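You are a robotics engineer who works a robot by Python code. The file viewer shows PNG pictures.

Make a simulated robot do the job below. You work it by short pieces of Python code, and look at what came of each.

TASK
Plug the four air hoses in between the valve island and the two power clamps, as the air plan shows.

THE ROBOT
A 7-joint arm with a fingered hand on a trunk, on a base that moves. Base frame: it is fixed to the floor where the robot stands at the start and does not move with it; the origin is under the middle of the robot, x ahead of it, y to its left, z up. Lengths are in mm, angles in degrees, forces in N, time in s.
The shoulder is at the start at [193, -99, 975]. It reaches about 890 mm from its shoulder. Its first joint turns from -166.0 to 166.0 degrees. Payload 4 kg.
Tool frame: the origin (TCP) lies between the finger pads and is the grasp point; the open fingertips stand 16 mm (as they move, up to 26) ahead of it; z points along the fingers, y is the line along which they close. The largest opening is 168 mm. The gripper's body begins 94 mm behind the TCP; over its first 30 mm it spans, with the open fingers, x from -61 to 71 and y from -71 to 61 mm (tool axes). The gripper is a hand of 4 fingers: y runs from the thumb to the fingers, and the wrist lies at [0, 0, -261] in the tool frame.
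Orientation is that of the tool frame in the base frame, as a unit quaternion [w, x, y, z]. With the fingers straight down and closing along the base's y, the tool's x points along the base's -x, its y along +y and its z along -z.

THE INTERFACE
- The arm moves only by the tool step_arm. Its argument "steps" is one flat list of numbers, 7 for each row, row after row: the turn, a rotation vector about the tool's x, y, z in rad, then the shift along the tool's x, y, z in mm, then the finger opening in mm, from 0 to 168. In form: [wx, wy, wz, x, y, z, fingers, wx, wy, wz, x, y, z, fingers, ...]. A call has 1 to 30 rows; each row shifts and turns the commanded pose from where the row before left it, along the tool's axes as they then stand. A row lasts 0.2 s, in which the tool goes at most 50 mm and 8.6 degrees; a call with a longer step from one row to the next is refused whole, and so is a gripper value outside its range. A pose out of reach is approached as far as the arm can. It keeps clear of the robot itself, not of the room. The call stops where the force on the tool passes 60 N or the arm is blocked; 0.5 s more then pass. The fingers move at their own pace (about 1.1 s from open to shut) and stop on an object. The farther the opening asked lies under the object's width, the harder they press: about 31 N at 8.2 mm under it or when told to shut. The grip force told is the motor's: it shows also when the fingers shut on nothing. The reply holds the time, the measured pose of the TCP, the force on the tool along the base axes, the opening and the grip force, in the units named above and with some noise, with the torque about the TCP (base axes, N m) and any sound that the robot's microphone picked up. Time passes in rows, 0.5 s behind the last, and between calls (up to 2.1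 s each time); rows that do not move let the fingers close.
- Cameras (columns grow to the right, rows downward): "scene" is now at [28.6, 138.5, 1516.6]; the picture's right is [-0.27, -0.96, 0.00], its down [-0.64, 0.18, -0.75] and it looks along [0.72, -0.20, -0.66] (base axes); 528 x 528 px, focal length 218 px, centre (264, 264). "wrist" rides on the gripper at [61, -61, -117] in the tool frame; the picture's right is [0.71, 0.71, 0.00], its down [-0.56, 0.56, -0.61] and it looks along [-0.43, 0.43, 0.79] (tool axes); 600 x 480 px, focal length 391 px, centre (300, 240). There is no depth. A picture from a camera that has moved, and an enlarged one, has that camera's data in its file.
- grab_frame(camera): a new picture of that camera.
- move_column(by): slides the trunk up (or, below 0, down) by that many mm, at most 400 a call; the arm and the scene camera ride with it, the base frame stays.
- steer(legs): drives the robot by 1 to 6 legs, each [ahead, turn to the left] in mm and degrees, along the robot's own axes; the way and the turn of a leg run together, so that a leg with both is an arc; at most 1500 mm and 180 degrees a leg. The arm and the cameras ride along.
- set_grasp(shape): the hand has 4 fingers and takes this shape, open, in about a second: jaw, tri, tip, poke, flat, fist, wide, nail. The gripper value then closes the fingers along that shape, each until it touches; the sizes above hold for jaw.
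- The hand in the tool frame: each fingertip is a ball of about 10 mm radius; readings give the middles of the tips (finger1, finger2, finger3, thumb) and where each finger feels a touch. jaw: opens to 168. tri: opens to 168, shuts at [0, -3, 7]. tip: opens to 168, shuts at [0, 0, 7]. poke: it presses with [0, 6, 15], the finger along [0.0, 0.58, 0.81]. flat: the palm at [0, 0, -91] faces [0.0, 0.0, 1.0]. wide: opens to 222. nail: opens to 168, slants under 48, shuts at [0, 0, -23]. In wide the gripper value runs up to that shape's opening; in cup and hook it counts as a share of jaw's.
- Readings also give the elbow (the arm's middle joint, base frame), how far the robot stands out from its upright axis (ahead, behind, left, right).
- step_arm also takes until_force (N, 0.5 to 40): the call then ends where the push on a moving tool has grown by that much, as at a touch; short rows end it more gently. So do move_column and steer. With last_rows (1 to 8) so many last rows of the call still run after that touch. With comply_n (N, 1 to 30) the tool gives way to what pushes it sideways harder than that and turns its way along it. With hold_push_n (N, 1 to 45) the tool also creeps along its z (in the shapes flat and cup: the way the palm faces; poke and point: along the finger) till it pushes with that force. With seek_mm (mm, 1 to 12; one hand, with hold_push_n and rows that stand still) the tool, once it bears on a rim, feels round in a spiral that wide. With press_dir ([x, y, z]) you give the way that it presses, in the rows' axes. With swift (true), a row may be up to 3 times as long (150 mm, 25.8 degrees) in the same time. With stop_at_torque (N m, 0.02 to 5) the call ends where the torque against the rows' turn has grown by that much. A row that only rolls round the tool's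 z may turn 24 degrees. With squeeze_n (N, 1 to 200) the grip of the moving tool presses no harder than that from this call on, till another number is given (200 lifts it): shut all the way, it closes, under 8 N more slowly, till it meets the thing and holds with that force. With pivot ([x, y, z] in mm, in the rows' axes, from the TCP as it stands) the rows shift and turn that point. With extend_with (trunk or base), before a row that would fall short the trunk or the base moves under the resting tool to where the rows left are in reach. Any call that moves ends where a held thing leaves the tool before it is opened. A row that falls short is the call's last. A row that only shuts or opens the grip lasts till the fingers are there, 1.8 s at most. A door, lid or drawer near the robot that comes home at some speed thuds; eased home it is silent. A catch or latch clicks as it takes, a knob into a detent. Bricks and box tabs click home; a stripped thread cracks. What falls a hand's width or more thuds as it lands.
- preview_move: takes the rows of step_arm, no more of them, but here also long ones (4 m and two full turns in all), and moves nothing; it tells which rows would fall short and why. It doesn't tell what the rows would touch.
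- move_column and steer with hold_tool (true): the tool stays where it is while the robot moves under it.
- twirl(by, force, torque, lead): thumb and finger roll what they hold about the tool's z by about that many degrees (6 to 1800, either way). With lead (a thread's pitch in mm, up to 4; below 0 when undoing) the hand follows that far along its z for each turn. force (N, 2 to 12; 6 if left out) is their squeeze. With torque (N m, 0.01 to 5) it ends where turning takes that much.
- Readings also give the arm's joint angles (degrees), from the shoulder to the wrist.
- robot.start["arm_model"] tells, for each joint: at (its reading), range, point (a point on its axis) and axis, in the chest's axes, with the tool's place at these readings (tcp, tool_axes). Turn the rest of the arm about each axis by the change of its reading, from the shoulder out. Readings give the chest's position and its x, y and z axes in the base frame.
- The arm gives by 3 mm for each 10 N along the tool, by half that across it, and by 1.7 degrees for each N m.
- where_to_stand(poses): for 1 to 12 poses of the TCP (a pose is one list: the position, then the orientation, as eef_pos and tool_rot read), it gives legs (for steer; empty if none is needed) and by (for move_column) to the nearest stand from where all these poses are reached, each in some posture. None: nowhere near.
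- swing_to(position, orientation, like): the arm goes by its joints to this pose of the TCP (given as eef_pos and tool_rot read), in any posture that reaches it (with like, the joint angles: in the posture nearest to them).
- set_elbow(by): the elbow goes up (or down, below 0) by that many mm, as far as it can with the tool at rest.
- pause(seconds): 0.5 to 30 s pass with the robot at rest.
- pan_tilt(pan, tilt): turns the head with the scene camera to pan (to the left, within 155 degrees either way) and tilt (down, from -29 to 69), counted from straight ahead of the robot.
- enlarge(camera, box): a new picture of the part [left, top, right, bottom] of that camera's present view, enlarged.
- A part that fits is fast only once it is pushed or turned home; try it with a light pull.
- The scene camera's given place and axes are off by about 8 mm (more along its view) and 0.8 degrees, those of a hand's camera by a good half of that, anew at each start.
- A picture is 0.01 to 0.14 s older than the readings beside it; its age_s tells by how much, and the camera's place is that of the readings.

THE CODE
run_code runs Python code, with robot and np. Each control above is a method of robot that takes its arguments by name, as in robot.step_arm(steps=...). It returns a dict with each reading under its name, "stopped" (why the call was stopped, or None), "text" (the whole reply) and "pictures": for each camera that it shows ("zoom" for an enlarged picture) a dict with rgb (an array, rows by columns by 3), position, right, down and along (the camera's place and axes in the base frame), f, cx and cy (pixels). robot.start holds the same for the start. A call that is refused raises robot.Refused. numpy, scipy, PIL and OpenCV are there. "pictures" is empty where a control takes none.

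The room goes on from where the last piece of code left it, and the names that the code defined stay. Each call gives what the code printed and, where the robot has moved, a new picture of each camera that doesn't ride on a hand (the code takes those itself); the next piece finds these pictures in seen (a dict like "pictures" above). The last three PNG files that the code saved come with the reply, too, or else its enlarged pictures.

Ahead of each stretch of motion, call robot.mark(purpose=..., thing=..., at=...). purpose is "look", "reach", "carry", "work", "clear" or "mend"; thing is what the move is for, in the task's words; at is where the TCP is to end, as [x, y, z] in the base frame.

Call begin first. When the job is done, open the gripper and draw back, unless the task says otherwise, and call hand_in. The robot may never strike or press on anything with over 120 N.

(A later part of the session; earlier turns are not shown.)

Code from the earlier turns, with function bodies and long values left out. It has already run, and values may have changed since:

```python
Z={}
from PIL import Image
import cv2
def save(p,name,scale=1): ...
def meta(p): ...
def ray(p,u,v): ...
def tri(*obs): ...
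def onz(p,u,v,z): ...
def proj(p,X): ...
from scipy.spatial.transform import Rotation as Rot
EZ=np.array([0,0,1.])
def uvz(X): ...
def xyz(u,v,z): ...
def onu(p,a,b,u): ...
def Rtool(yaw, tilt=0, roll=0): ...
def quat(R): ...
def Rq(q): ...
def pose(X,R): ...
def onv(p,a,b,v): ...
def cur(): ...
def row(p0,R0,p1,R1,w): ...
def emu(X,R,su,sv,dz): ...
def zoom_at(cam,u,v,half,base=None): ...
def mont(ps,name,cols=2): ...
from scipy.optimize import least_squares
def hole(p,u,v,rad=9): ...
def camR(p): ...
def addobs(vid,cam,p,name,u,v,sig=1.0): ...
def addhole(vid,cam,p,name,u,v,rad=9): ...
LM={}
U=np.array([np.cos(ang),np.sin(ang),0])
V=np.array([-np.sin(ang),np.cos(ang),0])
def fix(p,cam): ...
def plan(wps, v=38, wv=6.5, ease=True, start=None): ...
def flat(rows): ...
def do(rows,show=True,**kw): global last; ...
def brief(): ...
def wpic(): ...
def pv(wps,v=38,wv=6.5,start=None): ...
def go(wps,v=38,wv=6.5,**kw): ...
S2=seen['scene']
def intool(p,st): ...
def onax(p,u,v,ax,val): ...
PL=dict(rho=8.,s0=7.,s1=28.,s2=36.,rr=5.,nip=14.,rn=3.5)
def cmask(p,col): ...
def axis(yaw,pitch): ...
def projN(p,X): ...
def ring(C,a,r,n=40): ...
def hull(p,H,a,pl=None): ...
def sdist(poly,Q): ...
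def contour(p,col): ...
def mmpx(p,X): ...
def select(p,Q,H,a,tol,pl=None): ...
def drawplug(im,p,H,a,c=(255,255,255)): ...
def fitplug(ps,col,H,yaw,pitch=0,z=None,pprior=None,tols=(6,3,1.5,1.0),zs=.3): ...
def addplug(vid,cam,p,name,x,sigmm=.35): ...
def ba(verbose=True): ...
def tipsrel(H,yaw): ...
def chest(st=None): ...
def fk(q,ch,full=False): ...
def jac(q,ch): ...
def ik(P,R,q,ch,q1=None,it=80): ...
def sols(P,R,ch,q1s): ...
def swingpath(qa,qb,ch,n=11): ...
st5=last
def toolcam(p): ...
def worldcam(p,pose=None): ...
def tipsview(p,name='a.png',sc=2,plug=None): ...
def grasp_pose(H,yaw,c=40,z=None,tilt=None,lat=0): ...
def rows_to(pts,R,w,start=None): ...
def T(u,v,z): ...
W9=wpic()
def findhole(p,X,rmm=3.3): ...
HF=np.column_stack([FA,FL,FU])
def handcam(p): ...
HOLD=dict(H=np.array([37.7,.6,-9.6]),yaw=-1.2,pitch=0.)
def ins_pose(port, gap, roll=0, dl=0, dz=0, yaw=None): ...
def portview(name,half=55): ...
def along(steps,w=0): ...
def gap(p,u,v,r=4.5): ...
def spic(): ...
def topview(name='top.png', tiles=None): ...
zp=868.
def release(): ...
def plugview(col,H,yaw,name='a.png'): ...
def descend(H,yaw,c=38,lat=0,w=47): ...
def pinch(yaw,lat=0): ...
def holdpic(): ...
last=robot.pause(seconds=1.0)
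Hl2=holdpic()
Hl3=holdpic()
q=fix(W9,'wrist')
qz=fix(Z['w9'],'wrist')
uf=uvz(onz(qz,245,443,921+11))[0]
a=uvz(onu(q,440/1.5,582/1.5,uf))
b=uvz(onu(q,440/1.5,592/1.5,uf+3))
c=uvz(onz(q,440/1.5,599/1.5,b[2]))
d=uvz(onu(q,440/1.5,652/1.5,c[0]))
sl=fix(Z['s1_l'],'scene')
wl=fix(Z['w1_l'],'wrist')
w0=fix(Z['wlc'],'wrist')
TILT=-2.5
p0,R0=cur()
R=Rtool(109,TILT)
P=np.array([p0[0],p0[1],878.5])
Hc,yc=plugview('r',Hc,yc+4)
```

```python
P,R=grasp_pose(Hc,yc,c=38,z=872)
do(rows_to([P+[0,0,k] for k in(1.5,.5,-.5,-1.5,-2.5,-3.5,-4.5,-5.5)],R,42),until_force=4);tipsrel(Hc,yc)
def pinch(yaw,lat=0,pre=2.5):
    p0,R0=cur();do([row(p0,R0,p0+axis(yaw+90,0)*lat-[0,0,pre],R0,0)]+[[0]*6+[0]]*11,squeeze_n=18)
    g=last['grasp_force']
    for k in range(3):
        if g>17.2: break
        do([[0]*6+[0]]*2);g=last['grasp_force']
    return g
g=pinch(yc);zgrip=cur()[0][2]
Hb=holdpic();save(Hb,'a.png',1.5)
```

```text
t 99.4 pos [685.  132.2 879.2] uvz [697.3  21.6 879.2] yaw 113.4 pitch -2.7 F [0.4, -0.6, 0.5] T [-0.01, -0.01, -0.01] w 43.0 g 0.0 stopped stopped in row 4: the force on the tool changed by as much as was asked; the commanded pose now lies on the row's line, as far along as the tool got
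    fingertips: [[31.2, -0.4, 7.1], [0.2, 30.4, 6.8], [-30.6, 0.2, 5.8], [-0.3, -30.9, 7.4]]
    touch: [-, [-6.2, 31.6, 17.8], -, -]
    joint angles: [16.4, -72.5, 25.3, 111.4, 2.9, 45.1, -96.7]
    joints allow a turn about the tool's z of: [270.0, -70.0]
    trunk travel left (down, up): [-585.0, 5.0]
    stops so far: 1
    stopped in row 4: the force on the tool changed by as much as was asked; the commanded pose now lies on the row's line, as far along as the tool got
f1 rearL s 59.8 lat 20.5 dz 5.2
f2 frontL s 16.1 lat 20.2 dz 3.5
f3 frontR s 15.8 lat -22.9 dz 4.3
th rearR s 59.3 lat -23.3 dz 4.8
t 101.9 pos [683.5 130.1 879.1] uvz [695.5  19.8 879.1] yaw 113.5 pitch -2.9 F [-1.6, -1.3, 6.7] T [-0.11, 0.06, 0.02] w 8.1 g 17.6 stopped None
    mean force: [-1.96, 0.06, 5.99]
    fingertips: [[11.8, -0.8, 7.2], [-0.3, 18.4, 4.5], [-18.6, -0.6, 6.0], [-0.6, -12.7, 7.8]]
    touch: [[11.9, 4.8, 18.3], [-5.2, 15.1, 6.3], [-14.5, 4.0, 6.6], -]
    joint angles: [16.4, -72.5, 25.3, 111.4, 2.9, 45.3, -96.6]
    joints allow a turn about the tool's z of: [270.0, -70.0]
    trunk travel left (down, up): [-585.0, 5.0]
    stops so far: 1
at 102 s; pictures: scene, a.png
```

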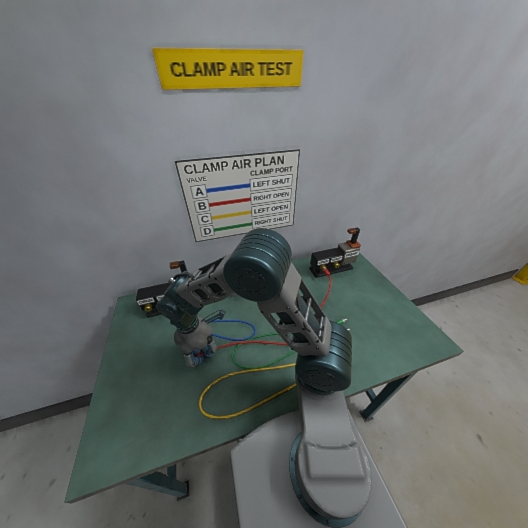

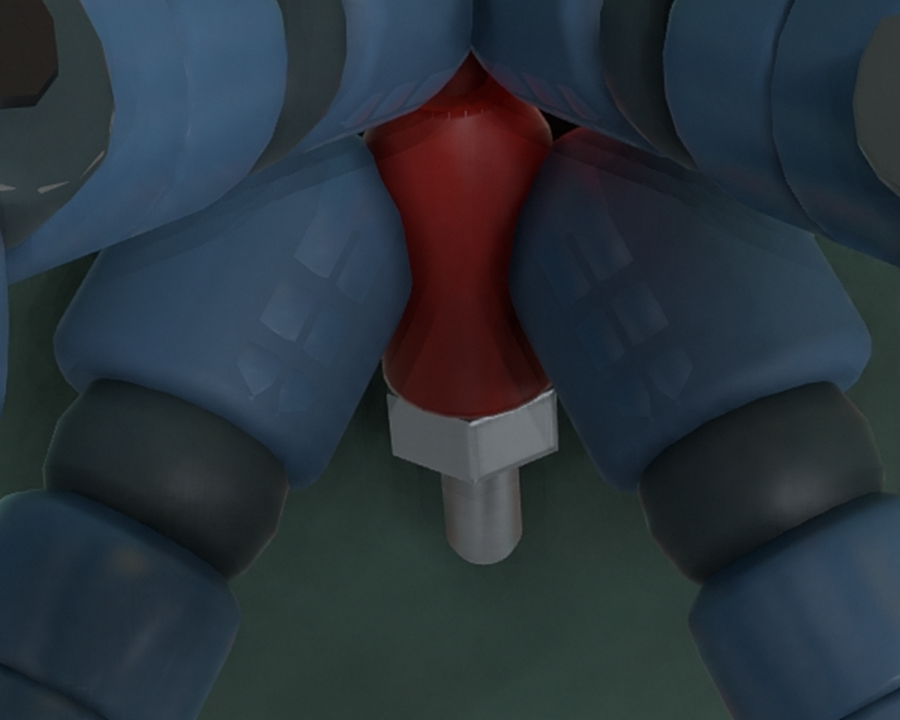

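```python
robot.mark(purpose='carry',thing='red air hose, second plug, to valve B',at=[float(t) for t in ins_pose(LM['B'],30)[0]])
p0,R0=cur()
do([[0]*6+[0]]*2+rows_to([p0+[0,0,k] for k in(3,9,19,32,45)],R0,0))
Hl=holdpic();mont([Hb,Hl],'a.png');save(Hl,'b.png',2)
p0,R0=cur();Z['s8']=zoom_at('scene',*proj(fix(S2,'scene'),p0+axis(yc,0)*25-[0,0,10]),20);save(Z['s8'],'c.png',1.5)
```

```text
t 103.8 pos [683.5 131.3 922.6] uvz [695.7  20.9 922.6] yaw 113.4 pitch -2.8 F [0.1, 0.4, 0.7] T [-0.02, -0.01, -0.05] w 8.1 g 18.2 stopped None
    fingertips: [[11.8, -0.8, 7.2], [-0.3, 18.4, 4.5], [-18.6, -0.6, 6.0], [-0.6, -12.7, 7.8]]
    touch: [-, [-5.2, 15.5, 6.5], [-14.4, 3.3, 5.9], -]
    joint angles: [15.8, -72.0, 19.3, 109.9, 3.5, 52.5, -97.1]
    joints allow a turn about the tool's z of: [270.0, -70.0]
    trunk travel left (down, up): [-585.0, 5.0]
    stops so far: 1
at 104 s; pictures: scene, a.png, b.png, c.png
```

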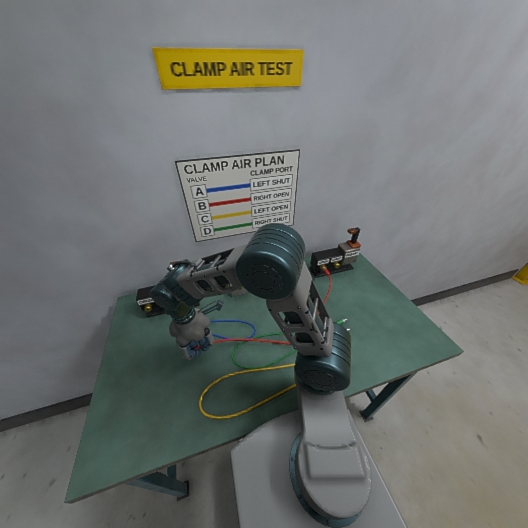

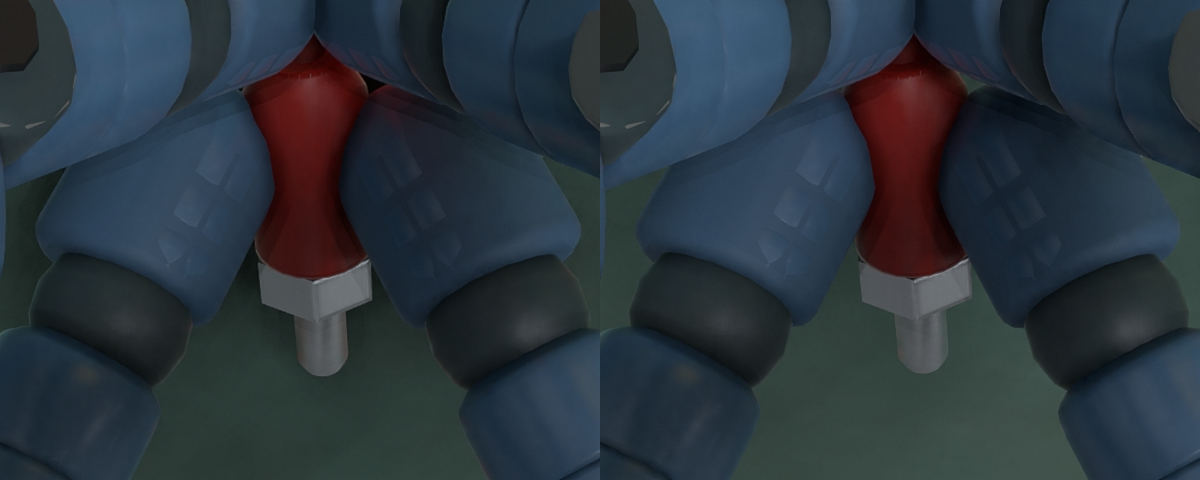

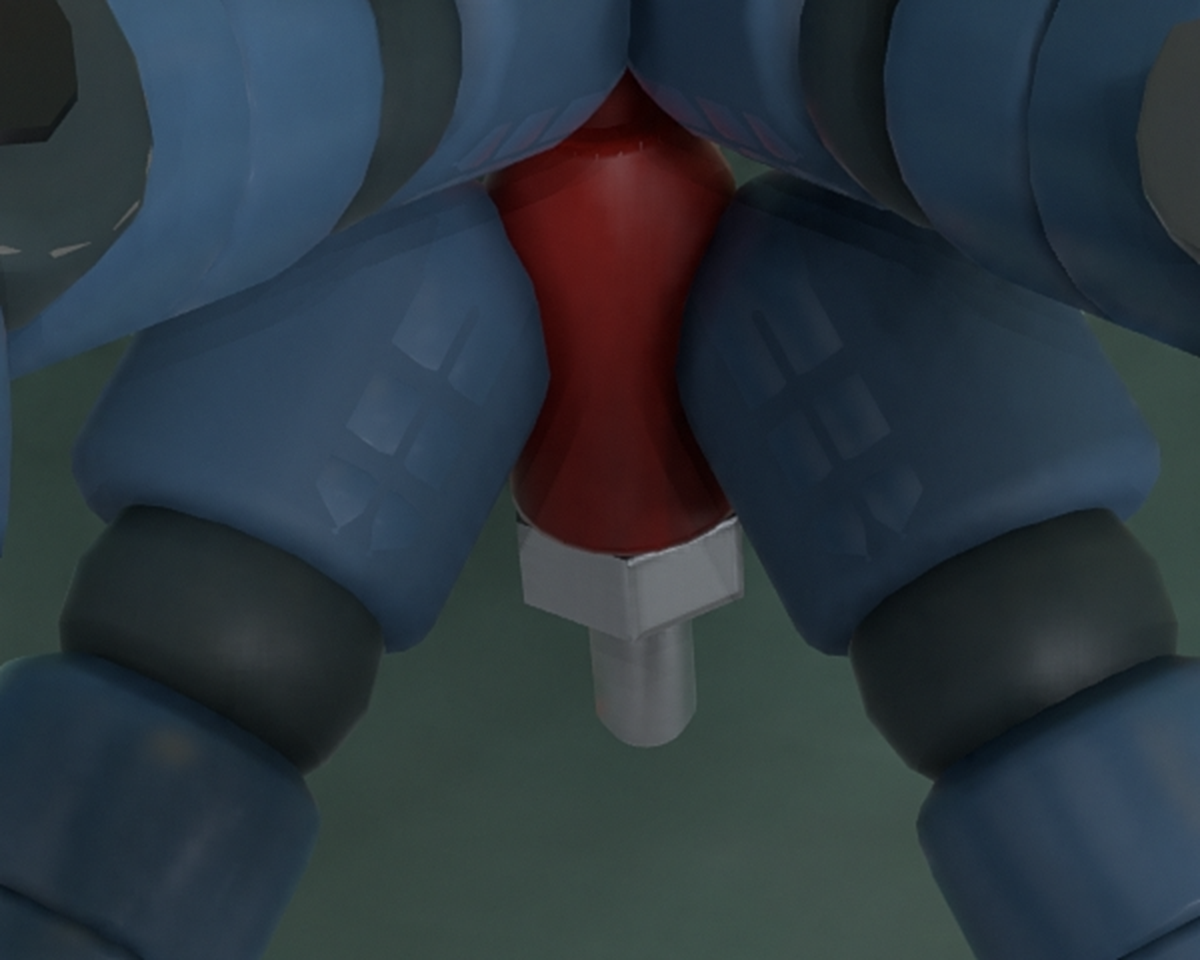

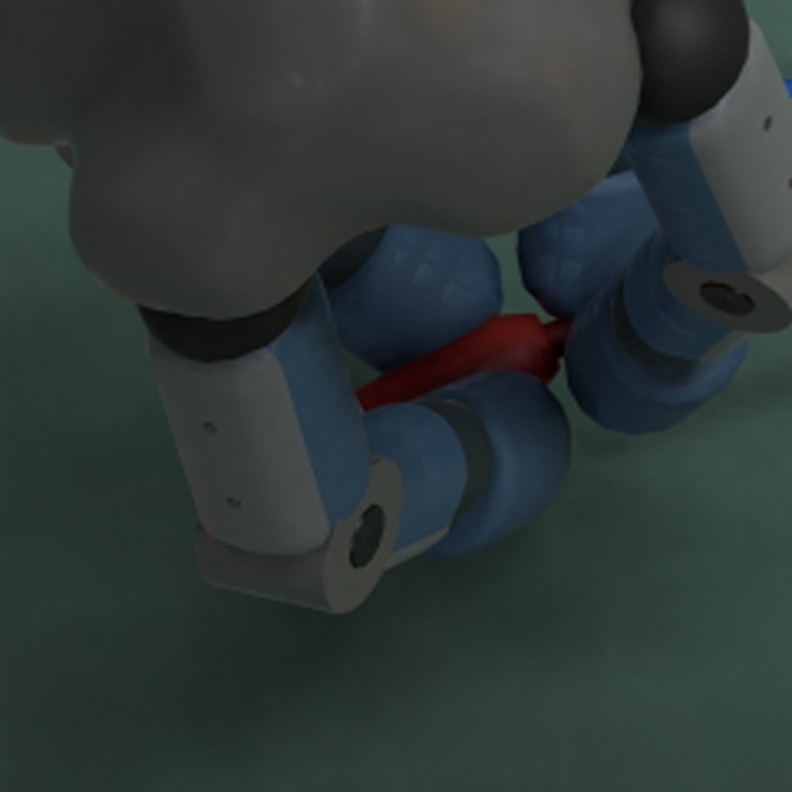

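```python
def rect(p,H,yaw,sc=12):
    # resample the plane through the plug's axis that faces the camera
    a=axis(yaw,0);d=H-p['position'];n=np.cross(a,d);n/=np.linalg.norm(n)
    s=np.arange(-22,46,1/sc);t=np.arange(-14,14,1/sc);S,Tt=np.meshgrid(s,t)
    X=H-S[...,None]*a+Tt[...,None]*n;uv=(projN(p,X.reshape(-1,3))-.5).reshape(*S.shape,2).astype(np.float32)
    im=np.clip(cv2.remap(np.asarray(p['rgb']),uv[...,0],uv[...,1],cv2.INTER_CUBIC)*1.6,0,255).astype(np.uint8)
    for k in range(-20,46,5): x=int((k+22)*sc);cv2.line(im,(x,0),(x,20),(255,255,255));cv2.putText(im,str(k),(x+2,14),0,.4,(255,255,255))
    print('view angle to axis',np.degrees(np.arccos(a@d/np.linalg.norm(d))))
    return im
ims=[]
for p,H0,y in((fix(Z['s15'],'scene'),[670.3,166.4,868],108.1),(fix(Z['lp'],'scene'),[674.3,274,868],90.5),(fix(Z['s1_pl'],'scene'),[635,274,868],92)):
    x,c,ns=fitplug([p],'r',H0,y,z=868,pprior=(0,.01),zs=.05);ims.append(rect(p,x[:3],x[3]))
mont(ims,'a.png',1)
```

```text
view angle to axis 85.42656776343918
view angle to axis 81.03379473603007
view angle to axis 69.07769743478582
at 104 s; pictures: a.png
```

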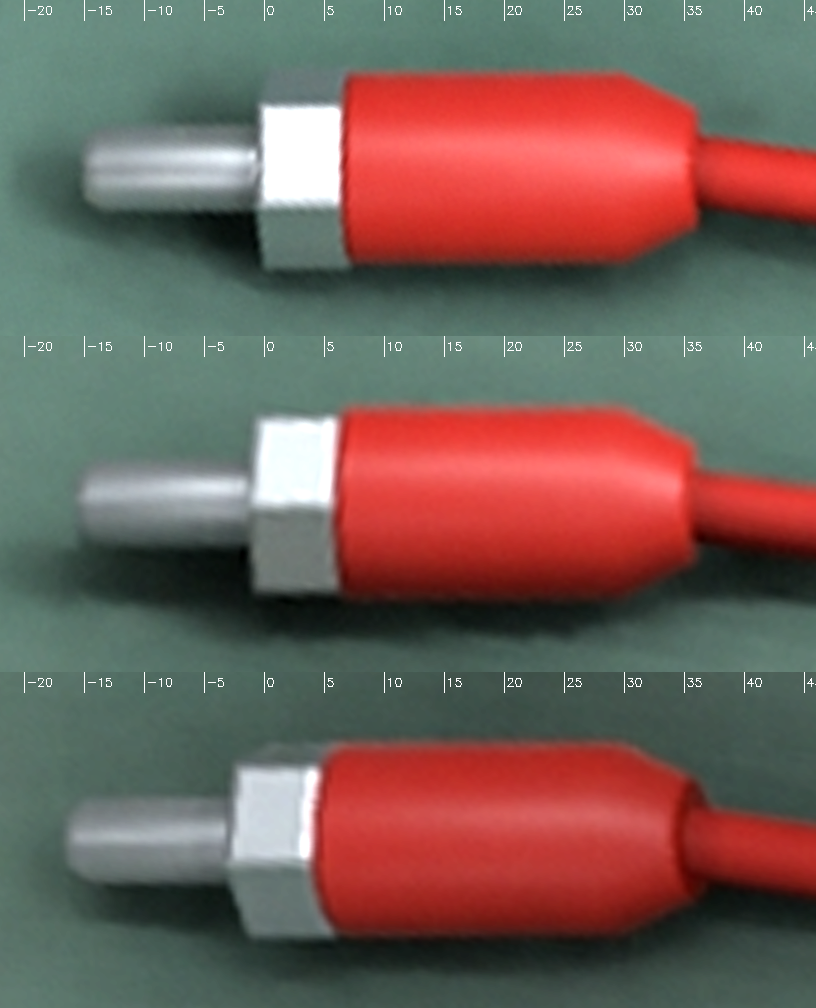

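```python
PL.update(nip=15.,s1=30.)
KP=[(14.,3.5),(-7.,8.),(-35.7,4.8)]
def fithold(p,px,zpin,sc=2,verbose=True):
    q=handcam(p)
    def pts(x):
        a=axis(x[3],x[4]);up=axis(x[3],x[4]+90);return np.array([x[:3]+a*s+up*r for s,r in KP])
    def res(x):
        a=axis(x[3],x[4]);zp_=x[2]+a[2]/a[0]*(13.5-x[0])
        return np.concatenate([((projN(q,pts(x))-np.array(px)/sc)/1.).ravel(),[(zp_-zpin)/.1]])
    s=least_squares(res,[38,0,-9,0,0]);x=s.x
    if verbose: print('H',x[:3],'yaw %.1f pitch %.1f'%(x[3],x[4]),'tip',x[:3]+15*axis(x[3],x[4]),'res',s.fun[:6])
    return dict(H=x[:3],yaw=x[3],pitch=x[4])
print('free, w5:');fithold(Z['w5'],[(600,635),(602,503),(611,229)],868-st5['eef_pos'][2]-1.2)
print('first:');h1=fithold(Z['w8'],[(608,751),(612,601),(630,284)],-9.6)
q=handcam(Z['w11']);tip=h1['H']+15*axis(h1['yaw'],h1['pitch']);hh=onax(q,590/2,475/2,0,tip[0]);print('hole',hh,'world u,z',840.6+hh[0],932+hh[2]+.3)
print('second:');h2=fithold(Hl,[(646,747),(626,555),(622,155)],-10.4)
```

```text
free, w5:
H [ 34.9   0.1 -47.3] yaw -0.6 pitch -3.9 tip [ 49.8  -0.1 -48.3] res [-0.5 -0.9  0.8  1.9 -0.3 -0.9]
first:
H [37.7  0.5 -8.4] yaw -1.4 pitch 2.9 tip [52.7  0.2 -7.6] res [-1.1 -1.1  1.7  2.3 -0.7 -1.1]
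hole [ 52.7   0.2 -10.7] world u,z 893.2526114246596 921.5653116772341
second:
H [37.4  2.  -8.2] yaw 2.5 pitch 5.2 tip [52.3  2.6 -6.9] res [-2.4 -0.9  3.9  1.9 -1.5 -1. ]
at 104 s; pictures: none, as the robot has not moved
```

```python
def sethold(h,allow=2.0):
    global HOLD
    HOLD=dict(H=h['H'],tip=h['H']+15*axis(h['yaw'],h['pitch']),yaw=h['yaw'],pitch=h['pitch']-np.clip(h['pitch'],0,allow))
def ins_pose(port,gap,roll=0,dl=0,dz=0):
    # gap: from the nipple's tip to the port's mouth
    Rw=Rot.from_rotvec(U*np.radians(roll)).as_matrix()@np.column_stack([U,V,EZ])
    ah=axis(HOLD['yaw'],HOLD['pitch']);lh=np.cross([0,0,1],ah);lh/=np.linalg.norm(lh);Rp=HF@np.column_stack([ah,lh,np.cross(ah,lh)])
    R=Rw@Rp.T
    return np.array(port)-U*gap+V*dl+EZ*dz-R@(HF@HOLD['tip']),R
sethold(h2)
PORT={k:LM[k].copy() for k in('A','B','C','D','LO','LS','RO')}
for k in PORT: PORT[k][2]=921.6
P,R=ins_pose(PORT['B'],12);print(uvz(P))
go([(T(725,-25,968),Rtool(85,-2),0),(T(775,-140,972),Rtool(35,-2),0),(P-U*18+[0,0,8]+V*5,R,0),(P,R,0)],v=26,wv=6.5)
def aimview(name,port):
    W=wpic();uv=proj(handcam(W),HOLD['tip']+[-10,0,0]);z=zoom_at('wrist',uv[0],uv[1],90);h=findhole(z,port)
    im=z['rgb'].copy();cv2.drawMarker(im,(int(h[0]),int(h[1])),(0,255,0),0,6,1);save({'rgb':im},name,2);return W,z,h
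W,Za,h=aimview('a.png',PORT['B']);print(h,proj(worldcam(Za),PORT['B']));save(W,'b.png')
```

```text
[ 829.5 -207.2  931.4]
t 108.2 pos [852.  -70.9 929.4] uvz [ 829.9 -205.5  929.4] yaw 6.6 pitch -3.0 F [0.1, -0.6, 0.0] T [0.02, -0.04, 0.0] w 7.9 g 17.8 stopped None
    fingertips: [[13.1, -0.2, 8.8], [-0.3, 18.4, 4.5], [-18.6, -0.6, 6.0], [0.4, -11.3, 7.4]]
    touch: [-, [-4.8, 15.6, 7.1], [-14.8, 3.8, 7.5], -]
    joint angles: [27.3, -41.3, 22.5, 103.6, -1.5, 56.7, -28.6]
    joints allow a turn about the tool's z of: [210.0, -150.0]
    trunk travel left (down, up): [-585.0, 5.0]
    stops so far: 1
(np.float64(287.4592476489028), np.float64(359.31452455590386), 1914) [289.9 353.5]
at 109 s; pictures: scene, a.png, b.png
```

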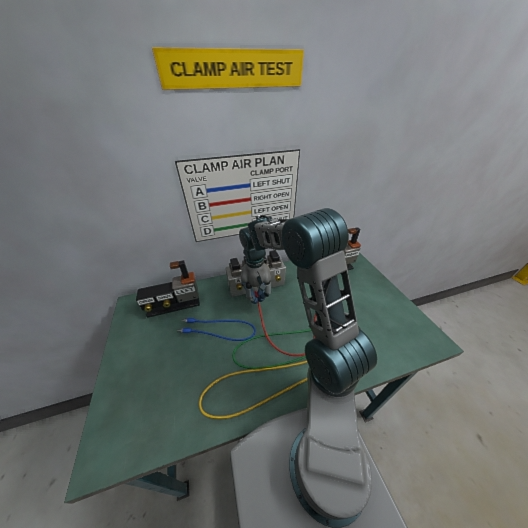

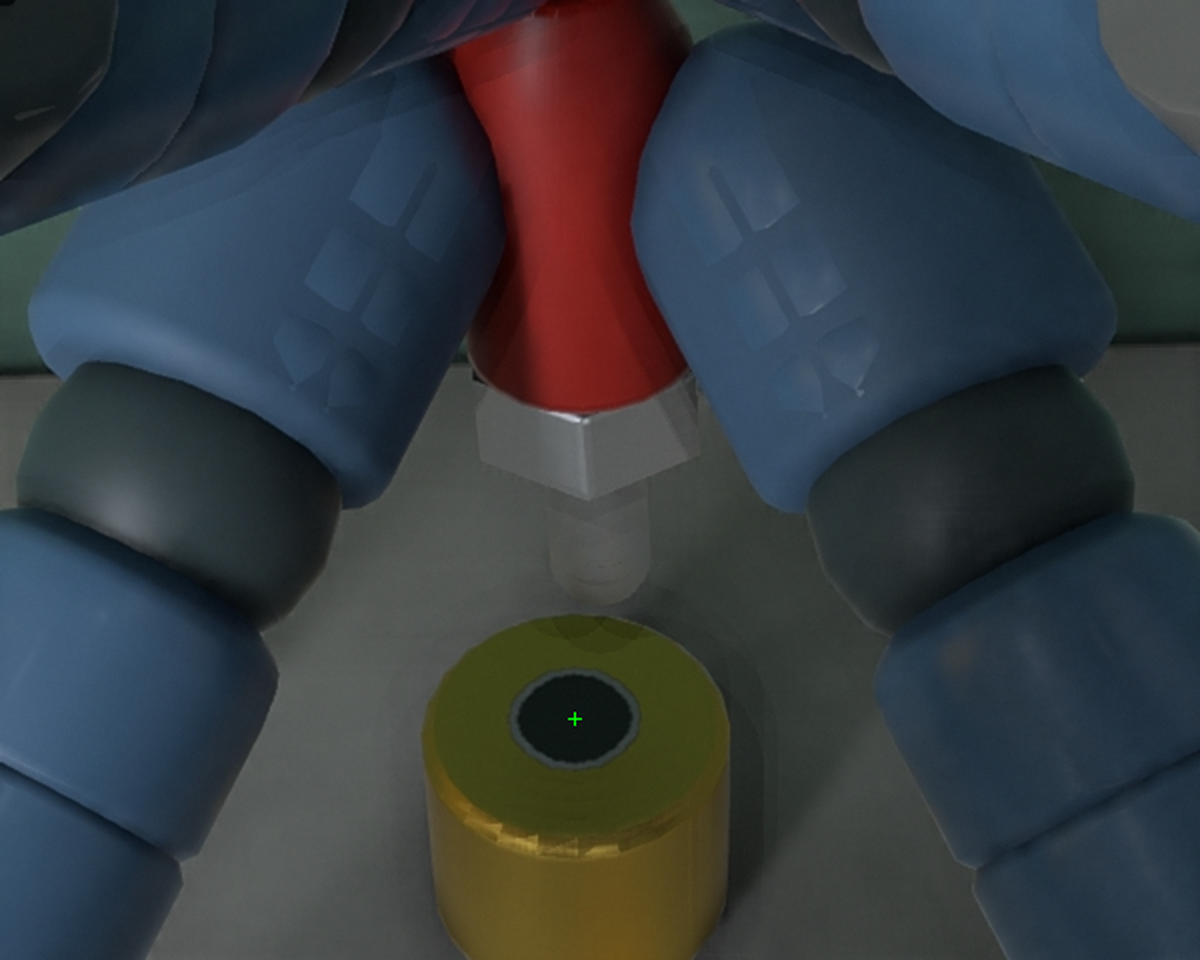

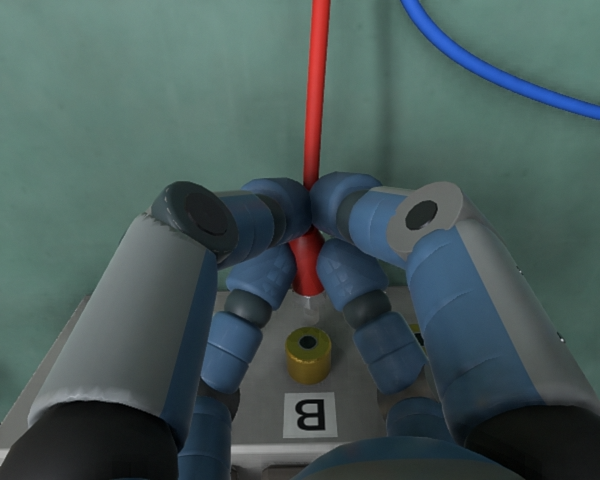

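```python
h2b=fithold(Za,[(602,604),(583,413),(578,14)],-10.4)
def aim(z,h,port):
    q=worldcam(z);o,d=ray(q,h[0],h[1]);X=o+d*((port-o)@d)
    p0,R0=cur();tip=p0+R0@HF@HOLD['tip'];e=uvz(X-tip);print('hole-port',uvz(X-port),'hole-tip (u,v,z)',e);return e
def wrow(dw,w=0):
    R0=cur()[1];return [0,0,0,*(R0.T@dw),w]
sethold(h2b);e=aim(Za,h,PORT['B'])
def enter(e,f=8):
    c=V*e[1]+EZ*e[2];g=e[0]
    rows=[wrow(c*.6+U*(g-3)*.4),wrow(c*.4+U*(g-3)*.4),wrow(U*(g-3)*.2)]+[wrow(U*1.5)]*10
    do(rows,until_force=f)
robot.mark(purpose='work',thing='red air hose plug into valve B',at=[float(t) for t in ins_pose(PORT['B'],-14)[0]])
enter(e)
def tipview(name='a.png'):
    W=wpic();uv=proj(handcam(W),HOLD['tip']+[-10,0,0]);z=zoom_at('wrist',uv[0],uv[1],70);save(z,name,1.5)
    p0,R0=cur();print('tip uvz',uvz(p0+R0@HF@HOLD['tip']));return z
zz=tipview()
```

```text
H [37.5  2.  -8.3] yaw 2.5 pitch 5.0 tip [52.5  2.6 -7. ] res [-2.2 -0.9  3.5  1.9 -1.4 -1. ]
hole-port [ 0.5 -0.4  0.6] hole-tip (u,v,z) [12.  -2.   2.6]
t 111.7 pos [865.4 -73.  931.3] uvz [ 842.8 -209.7  931.3] yaw 6.8 pitch -3.3 F [-4.4, -0.4, 0.0] T [-0.01, -0.01, -0.02] w 7.9 g 18.0 stopped stopped in row 10: the force on the tool changed by as much as was asked; the commanded pose now lies on the row's line, as far along as the tool got
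    fingertips: [[13.1, -0.2, 8.8], [-0.3, 18.4, 4.5], [-18.6, -0.6, 6.0], [0.4, -11.3, 7.4]]
    touch: [-, [-5.5, 15.8, 7.0], [-15.9, 4.4, 7.1], -]
    joint angles: [26.5, -39.3, 24.9, 99.6, -1.4, 58.7, -30.0]
    joints allow a turn about the tool's z of: [220.0, -150.0]
    trunk travel left (down, up): [-585.0, 5.0]
    stops so far: 1
    stopped in row 10: the force on the tool changed by as much as was asked; the commanded pose now lies on the row's line, as far along as the tool got
tip uvz [ 894.8 -209.2  921.3]
at 112 s; pictures: scene, a.png
```

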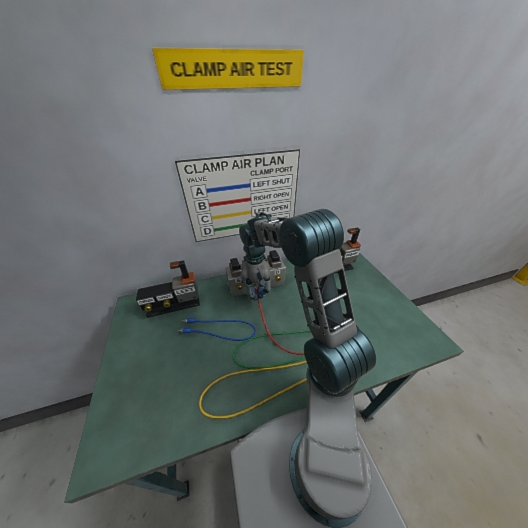

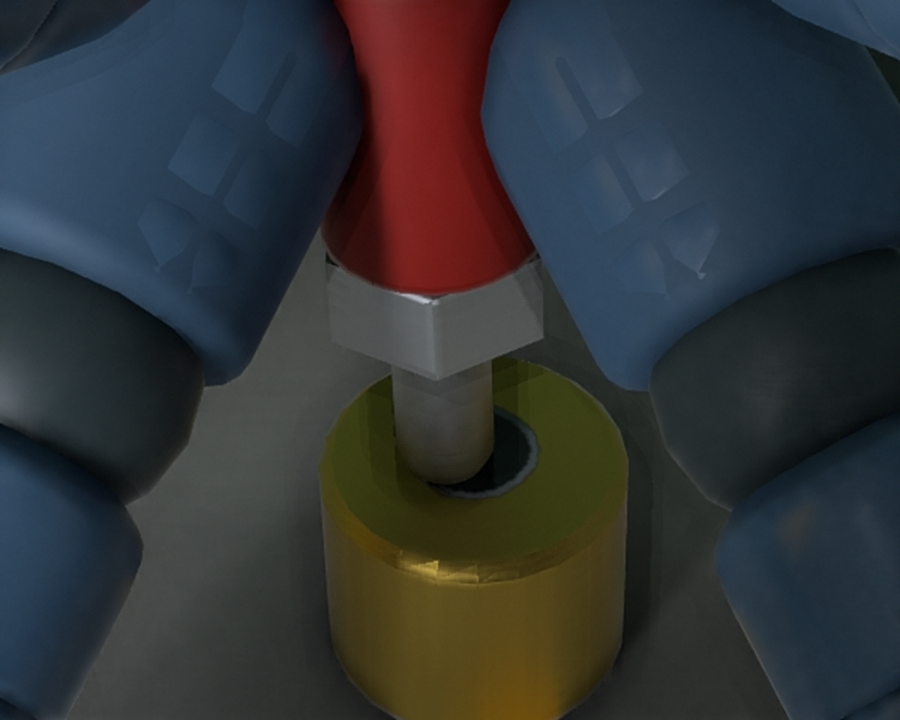

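```python
q=handcam(zz);a=onax(q,478/1.5,451/1.5,0,52.5);b=onax(q,446/1.5,447/1.5,0,52.5);print(a-b)
do([wrow(-U*2.2+V*1.0),wrow(V*1.3),wrow(0*U)]+[wrow(U*1.5)]*9,until_force=9)
zz=tipview()
```

```text
[0.  2.4 0.4]
t 114.4 pos [873.7 -69.3 931.3] uvz [ 851.6 -207.4  931.3] yaw 6.8 pitch -3.7 F [-5.6, -1.7, 0.4] T [0.01, 0.07, 0.0] w 7.9 g 17.7 stopped None
    fingertips: [[13.1, -0.2, 8.8], [0.5, 18.0, 5.0], [-18.6, -0.6, 6.0], [0.4, -11.3, 7.4]]
    touch: [-, [-4.7, 15.1, 7.6], [-14.9, 4.2, 7.9], -]
    joint angles: [25.4, -38.0, 26.6, 96.8, -1.5, 60.2, -30.1]
    joints allow a turn about the tool's z of: [220.0, -150.0]
    trunk travel left (down, up): [-585.0, 5.0]
    stops so far: 1
tip uvz [ 903.5 -206.9  920.9]
at 114 s; pictures: scene, a.png
```

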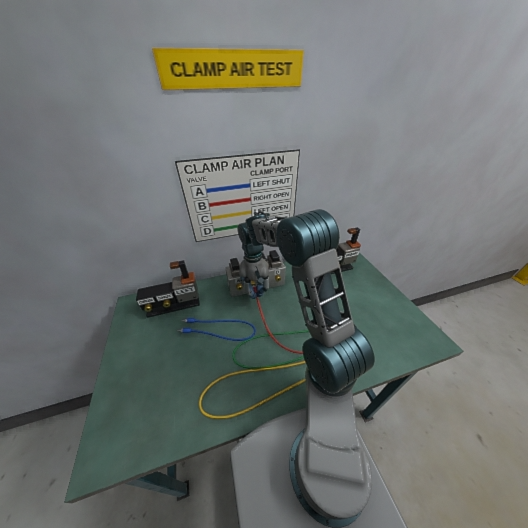

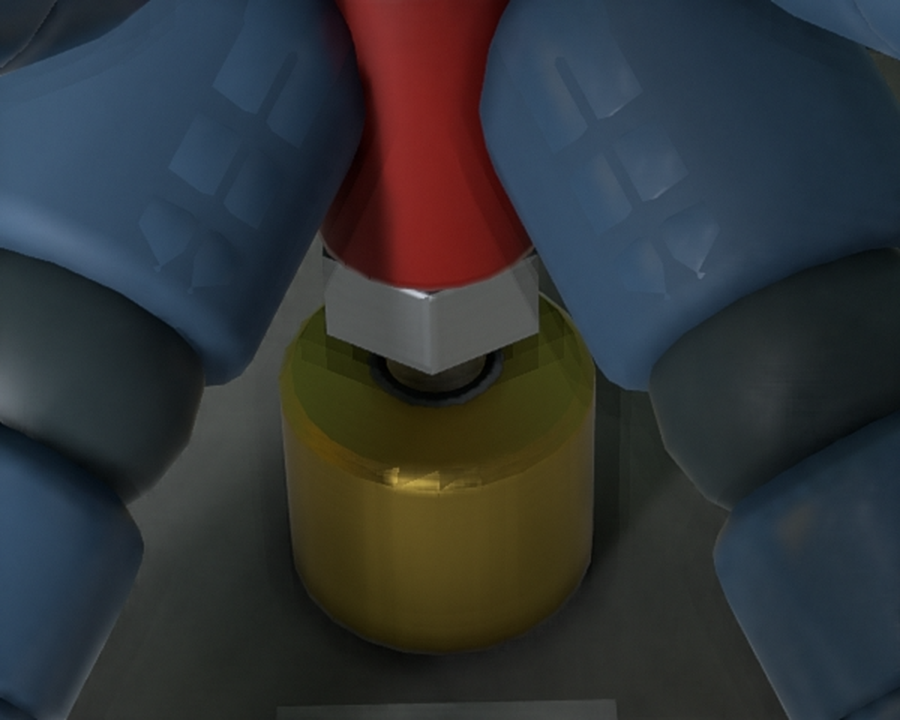

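```python
do([wrow(U*2)]*3+[wrow(U*1.3)]*12,until_force=26)
zz=tipview()
```

```text
t 117.9 pos [880.3 -68.2 932.7] uvz [ 858.3 -207.3  932.7] yaw 6.9 pitch -5.2 F [-11.1, -1.7, 5.4] T [0.0, 0.01, -0.01] w 7.8 g 17.9 stopped stopped in row 14: the force on the tool changed by as much as was asked; the commanded pose now lies on the row's line, as far along as the tool got
    fingertips: [[13.1, -0.2, 8.8], [0.5, 18.0, 5.0], [-18.6, -0.6, 6.0], [0.4, -11.3, 7.4]]
    touch: [-, [-3.5, 14.4, 7.0], [-14.3, 3.8, 7.4], -]
    joint angles: [24.1, -36.0, 29.0, 93.1, -1.9, 63.1, -30.7]
    joints allow a turn about the tool's z of: [220.0, -150.0]
    trunk travel left (down, up): [-585.0, 5.0]
    heard: snap
    stops so far: 1
    stopped in row 14: the force on the tool changed by as much as was asked; the commanded pose now lies on the row's line, as far along as the tool got
tip uvz [ 909.9 -206.8  921. ]
at 118 s; pictures: scene, a.png
```

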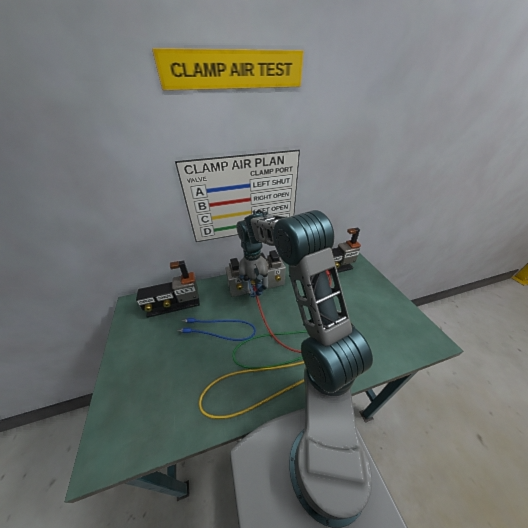

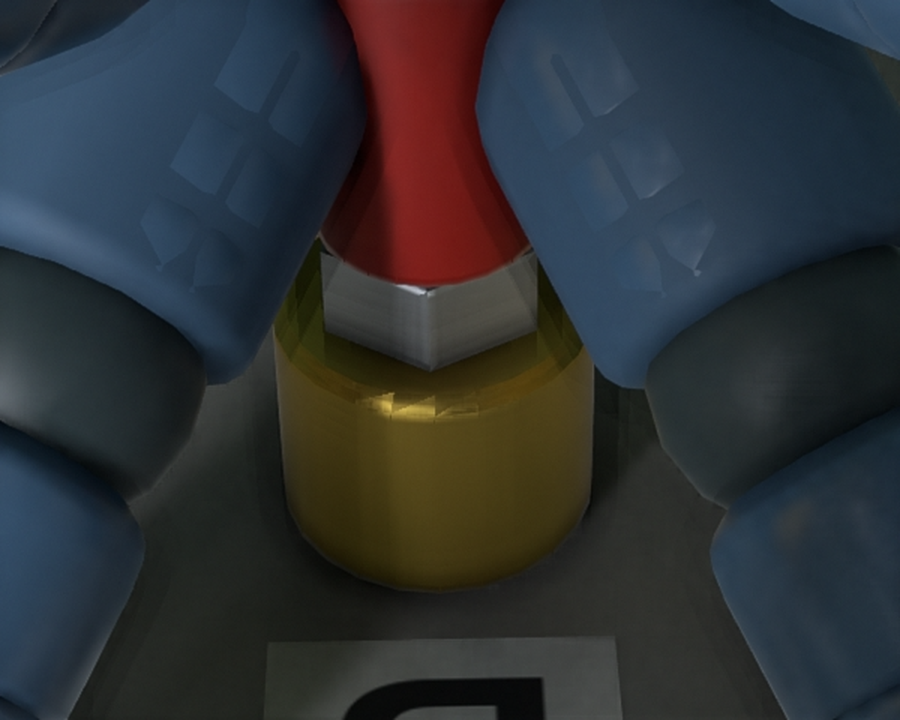

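```python
def pulltest(thing):
    robot.mark(purpose='work',thing='light pull on '+thing,at=[float(t) for t in cur()[0]])
    u0=cur()[0]@U;f0=-np.dot(last['ft_force'],U);d=(max(f0,0)+8)*.5
    do([wrow(-U*d/4)]*4+[wrow(0*U)]*2)
    f=np.dot(last['ft_force'],U);du=cur()[0]@U-u0;print('pull %.1f N, moved %.1f mm'%(f,du));return f>4.5 and du>-3.5
def letgo(thing,w=42):
    p0,R0=cur();robot.mark(purpose='clear',thing=thing,at=[float(t) for t in p0-14*U+[0,0,35]])
    do([wrow(0*U,w),wrow(0*U,w),wrow(-U*3+EZ*10,w),wrow(-U*8+EZ*22,w)])
if pulltest('the red plug in valve B'):
    letgo('red air hose plug in valve B');save(wpic(),'b.png');topview()
```

```text
t 119.1 pos [879.8 -68.1 933.2] uvz [ 857.8 -207.1  933.2] yaw 6.9 pitch -4.3 F [8.2, 2.9, 1.1] T [0.02, -0.09, -0.01] w 7.6 g 18.0 stopped None
    mean force: [8.32, 2.07, 0.34]
    fingertips: [[13.1, -0.2, 8.8], [0.5, 18.0, 5.0], [-18.6, -0.6, 6.0], [0.4, -11.3, 7.4]]
    touch: [-, [-4.9, 15.7, 7.1], [-15.4, 3.5, 6.6], -]
    joint angles: [24.7, -36.8, 27.5, 95.1, -1.7, 61.6, -30.6]
    joints allow a turn about the tool's z of: [220.0, -150.0]
    trunk travel left (down, up): [-585.0, 5.0]
    stops so far: 1
pull 8.6 N, moved -0.5 mm
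t 122.0 pos [863.7 -70.8 961.4] uvz [ 841.5 -207.2  961.4] yaw 7.0 pitch -5.0 F [0.0, -0.3, 0.5] T [0.03, 0.04, 0.0] w 42.6 g 0.0 stopped None
    fingertips: [[30.3, -1.2, 7.2], [0.3, 31.6, 6.8], [-30.5, 0.2, 6.8], [0.2, -31.2, 7.0]]
    joint angles: [24.9, -37.3, 22.6, 96.5, -2.0, 65.8, -30.0]
    joints allow a turn about the tool's z of: [220.0, -150.0]
    trunk travel left (down, up): [-585.0, 5.0]
    stops so far: 1
at 122 s; pictures: scene, b.png, top.png
```

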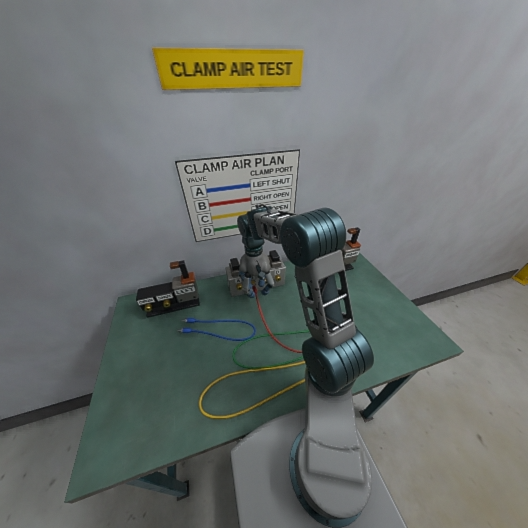

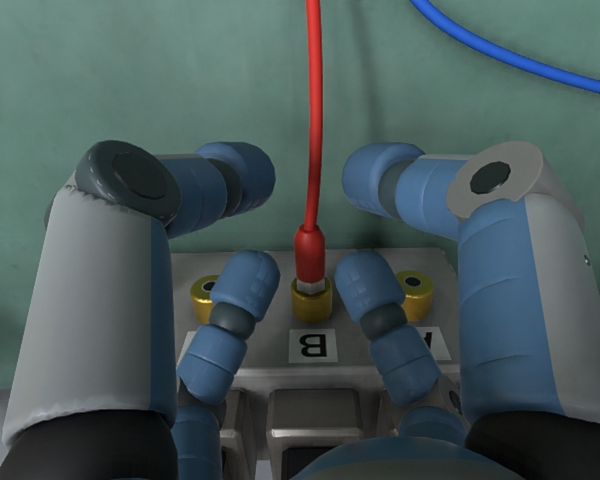

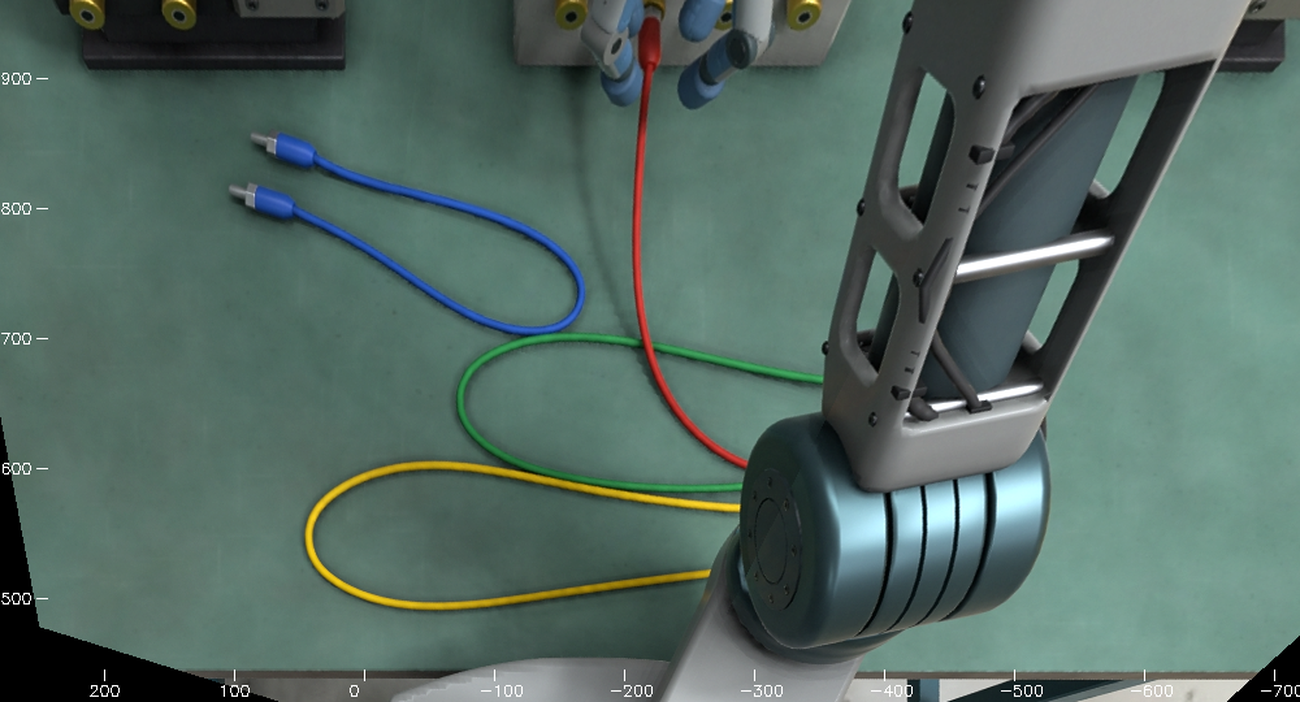

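```python
def sfit(col,u,v,yaw,name=None):
    H=T(u,v,zp);z=zoom_at('scene',*proj(fix(S2,'scene'),H-axis(yaw,0)*15),22);q=fix(z,'scene')
    x,c,ns=fitplug([q],col,H,yaw,z=zp,pprior=(0,.1),zs=.05);print(col,x,round(c,1),ns,uvz(x[:3]))
    im=z['rgb'].copy();drawplug(im,q,x[:3],axis(*x[3:]))
    if name: Image.fromarray(im).save(name)
    return x[:3].copy(),x[3]
Hc,yc=sfit('b',849,70,78,'c.png');Hb2,yb2=sfit('b',810,87,79)
def gp(H,yaw,dy=0,c=38,**k):
    # hand yawed by dy about the pinch point
    Hh=np.array(H)-axis(yaw,0)*24+axis(yaw+dy,0)*24
    return Hh,yaw+dy
Hh,yh=gp(Hc,yc,5)
P,R=grasp_pose(Hh,yh,c=38,z=897);print(uvz(P))
robot.mark(purpose='reach',thing='blue air hose, first plug',at=[float(t) for t in P-[0,0,25]])
go([(T(805,-125,968),Rtool(35,-2.5),42),(P+T(-22,-25,28),Rtool(yh-5,-2.5),38),(P-U*6,R,38)],v=32,wv=7)
Hc,yc=plugview('b',Hc,yc);tipsrel(Hc,yc)
```

```text
b [826.  205.5 868.   79.6   0. ] 6.4 [238] [848.2  71.5 868. ]
b [783.6 215.1 868.   81.1   0. ] 8.8 [250] [807.8  87.8 868. ]
[836.7  35.6 904. ]
t 125.1 pos [815.4 167.6 904.2] uvz [831.7  35.8 904.2] yaw 84.4 pitch -2.8 F [0.4, 0.7, -0.3] T [0.01, -0.02, 0.02] w 38.4 g 0.1 stopped None
    fingertips: [[28.0, 0.5, 7.0], [0.0, 27.7, 6.1], [-29.3, -0.7, 6.5], [0.2, -28.0, 7.2]]
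    joint angles: [6.9, -47.7, 38.0, 83.9, 2.7, 60.5, -83.1]
    joints allow a turn about the tool's z of: [260.0, -90.0]
    trunk travel left (down, up): [-585.0, 5.0]
    stops so far: 1
plug [826.3 205.8 867.6  80.1   0. ] 16.3 [352] moved [ 0.2  0.3 -0.4]
f1 rearL s 60.7 lat 22.8 dz 30.7
f2 frontL s 21.7 lat 25.2 dz 29.7
f3 frontR s 18.1 lat -15.5 dz 29.0
th rearR s 58.2 lat -16.9 dz 30.3
at 125 s; pictures: scene, c.png, a.png
```

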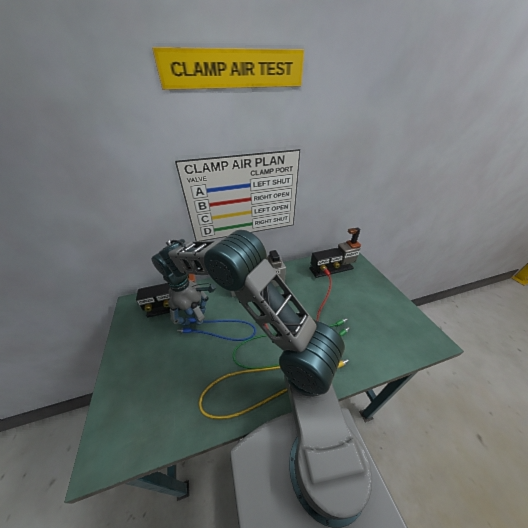

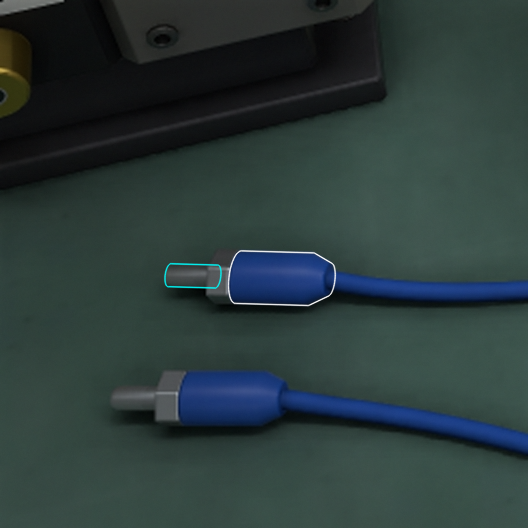

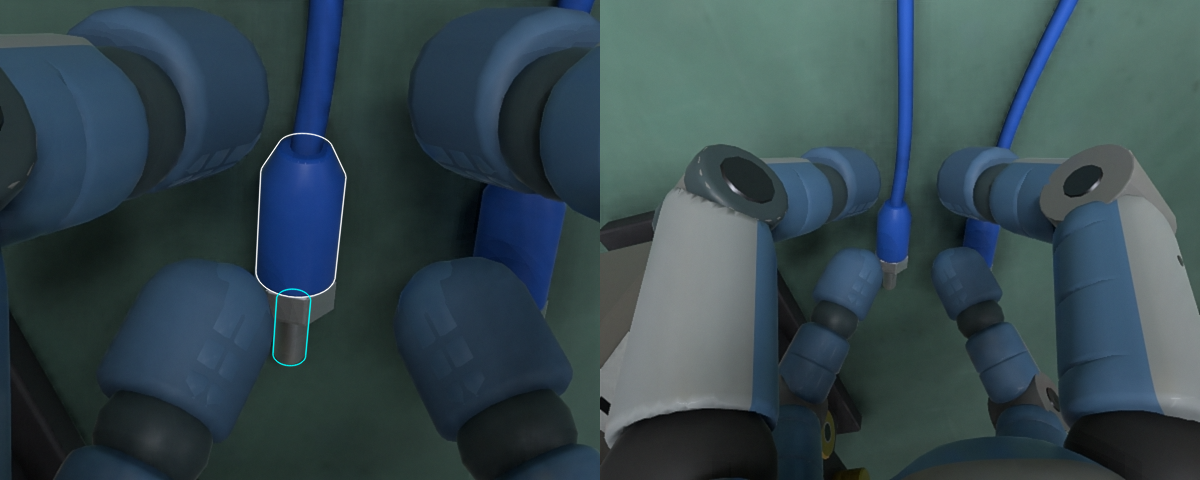

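```python
def descend(H,yaw,c=38,lat=0,w=42):
    P,R=grasp_pose(H,yaw,c=c,z=872,lat=lat);p0,_=cur();h=p0[2]-P[2]
    hs=[k for k in(h*.85,h*.55) if k>9]+[8,4.5,2.5,1.2,0,-1,-2,-3,-4,-5,-6]
    do(rows_to([P+[0,0,k] for k in hs],R,w),until_force=4);tipsrel(H,yaw)
Hh,yh=gp(Hc,yc,4.5)
descend(Hh,yh,w=38,lat=.5)
if cur()[0][2]<881:
    g=pinch(yh);zgrip=cur()[0][2];Hb=holdpic();save(Hb,'a.png',1.5)
```

```text
t 128.2 pos [820.2 167.6 879. ] uvz [836.4  35.  879. ] yaw 84.6 pitch -1.9 F [0.3, -0.4, 3.0] T [0.04, 0.01, 0.0] w 37.6 g 0.1 stopped stopped in row 12: the force on the tool changed by as much as was asked; the commanded pose now lies on the row's line, as far along as the tool got
    fingertips: [[28.0, 0.5, 7.0], [-0.8, 27.9, 7.4], [-28.4, 0.5, 6.8], [0.2, -28.0, 7.2]]
    touch: [-, [-5.6, 29.3, 18.0], [-28.3, 6.3, 18.1], -]
    joint angles: [7.2, -47.9, 40.7, 84.9, 2.6, 55.8, -83.4]
    joints allow a turn about the tool's z of: [270.0, -90.0]
    trunk travel left (down, up): [-585.0, 5.0]
    stops so far: 1
    stopped in row 12: the force on the tool changed by as much as was asked; the commanded pose now lies on the row's line, as far along as the tool got
f1 rearL s 58.3 lat 20.7 dz 5.0
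f2 frontL s 18.6 lat 19.7 dz 3.3
f3 frontR s 18.5 lat -19.2 dz 4.0
th rearR s 58.8 lat -19.1 dz 5.0
t 130.8 pos [818.1 168.1 880. ] uvz [834.4  35.9 880. ] yaw 84.8 pitch -2.3 F [-2.9, -1.4, 7.6] T [-0.04, 0.11, 0.03] w 7.1 g 17.7 stopped None
    mean force: [-2.37, 0.64, 8.34]
    fingertips: [[13.9, -0.1, 6.9], [-0.7, 21.1, 5.8], [-17.7, -0.4, 6.2], [-0.5, -8.5, 7.2]]
    touch: [[11.7, 2.8, 16.0], [-3.8, 16.7, 8.1], [-13.8, 4.4, 6.7], [0.2, -4.4, 9.5]]
    joint angles: [7.0, -47.6, 41.0, 84.6, 2.6, 56.2, -83.5]
    joints allow a turn about the tool's z of: [270.0, -90.0]
    trunk travel left (down, up): [-585.0, 5.0]
    stops so far: 1
at 131 s; pictures: scene, a.png
```

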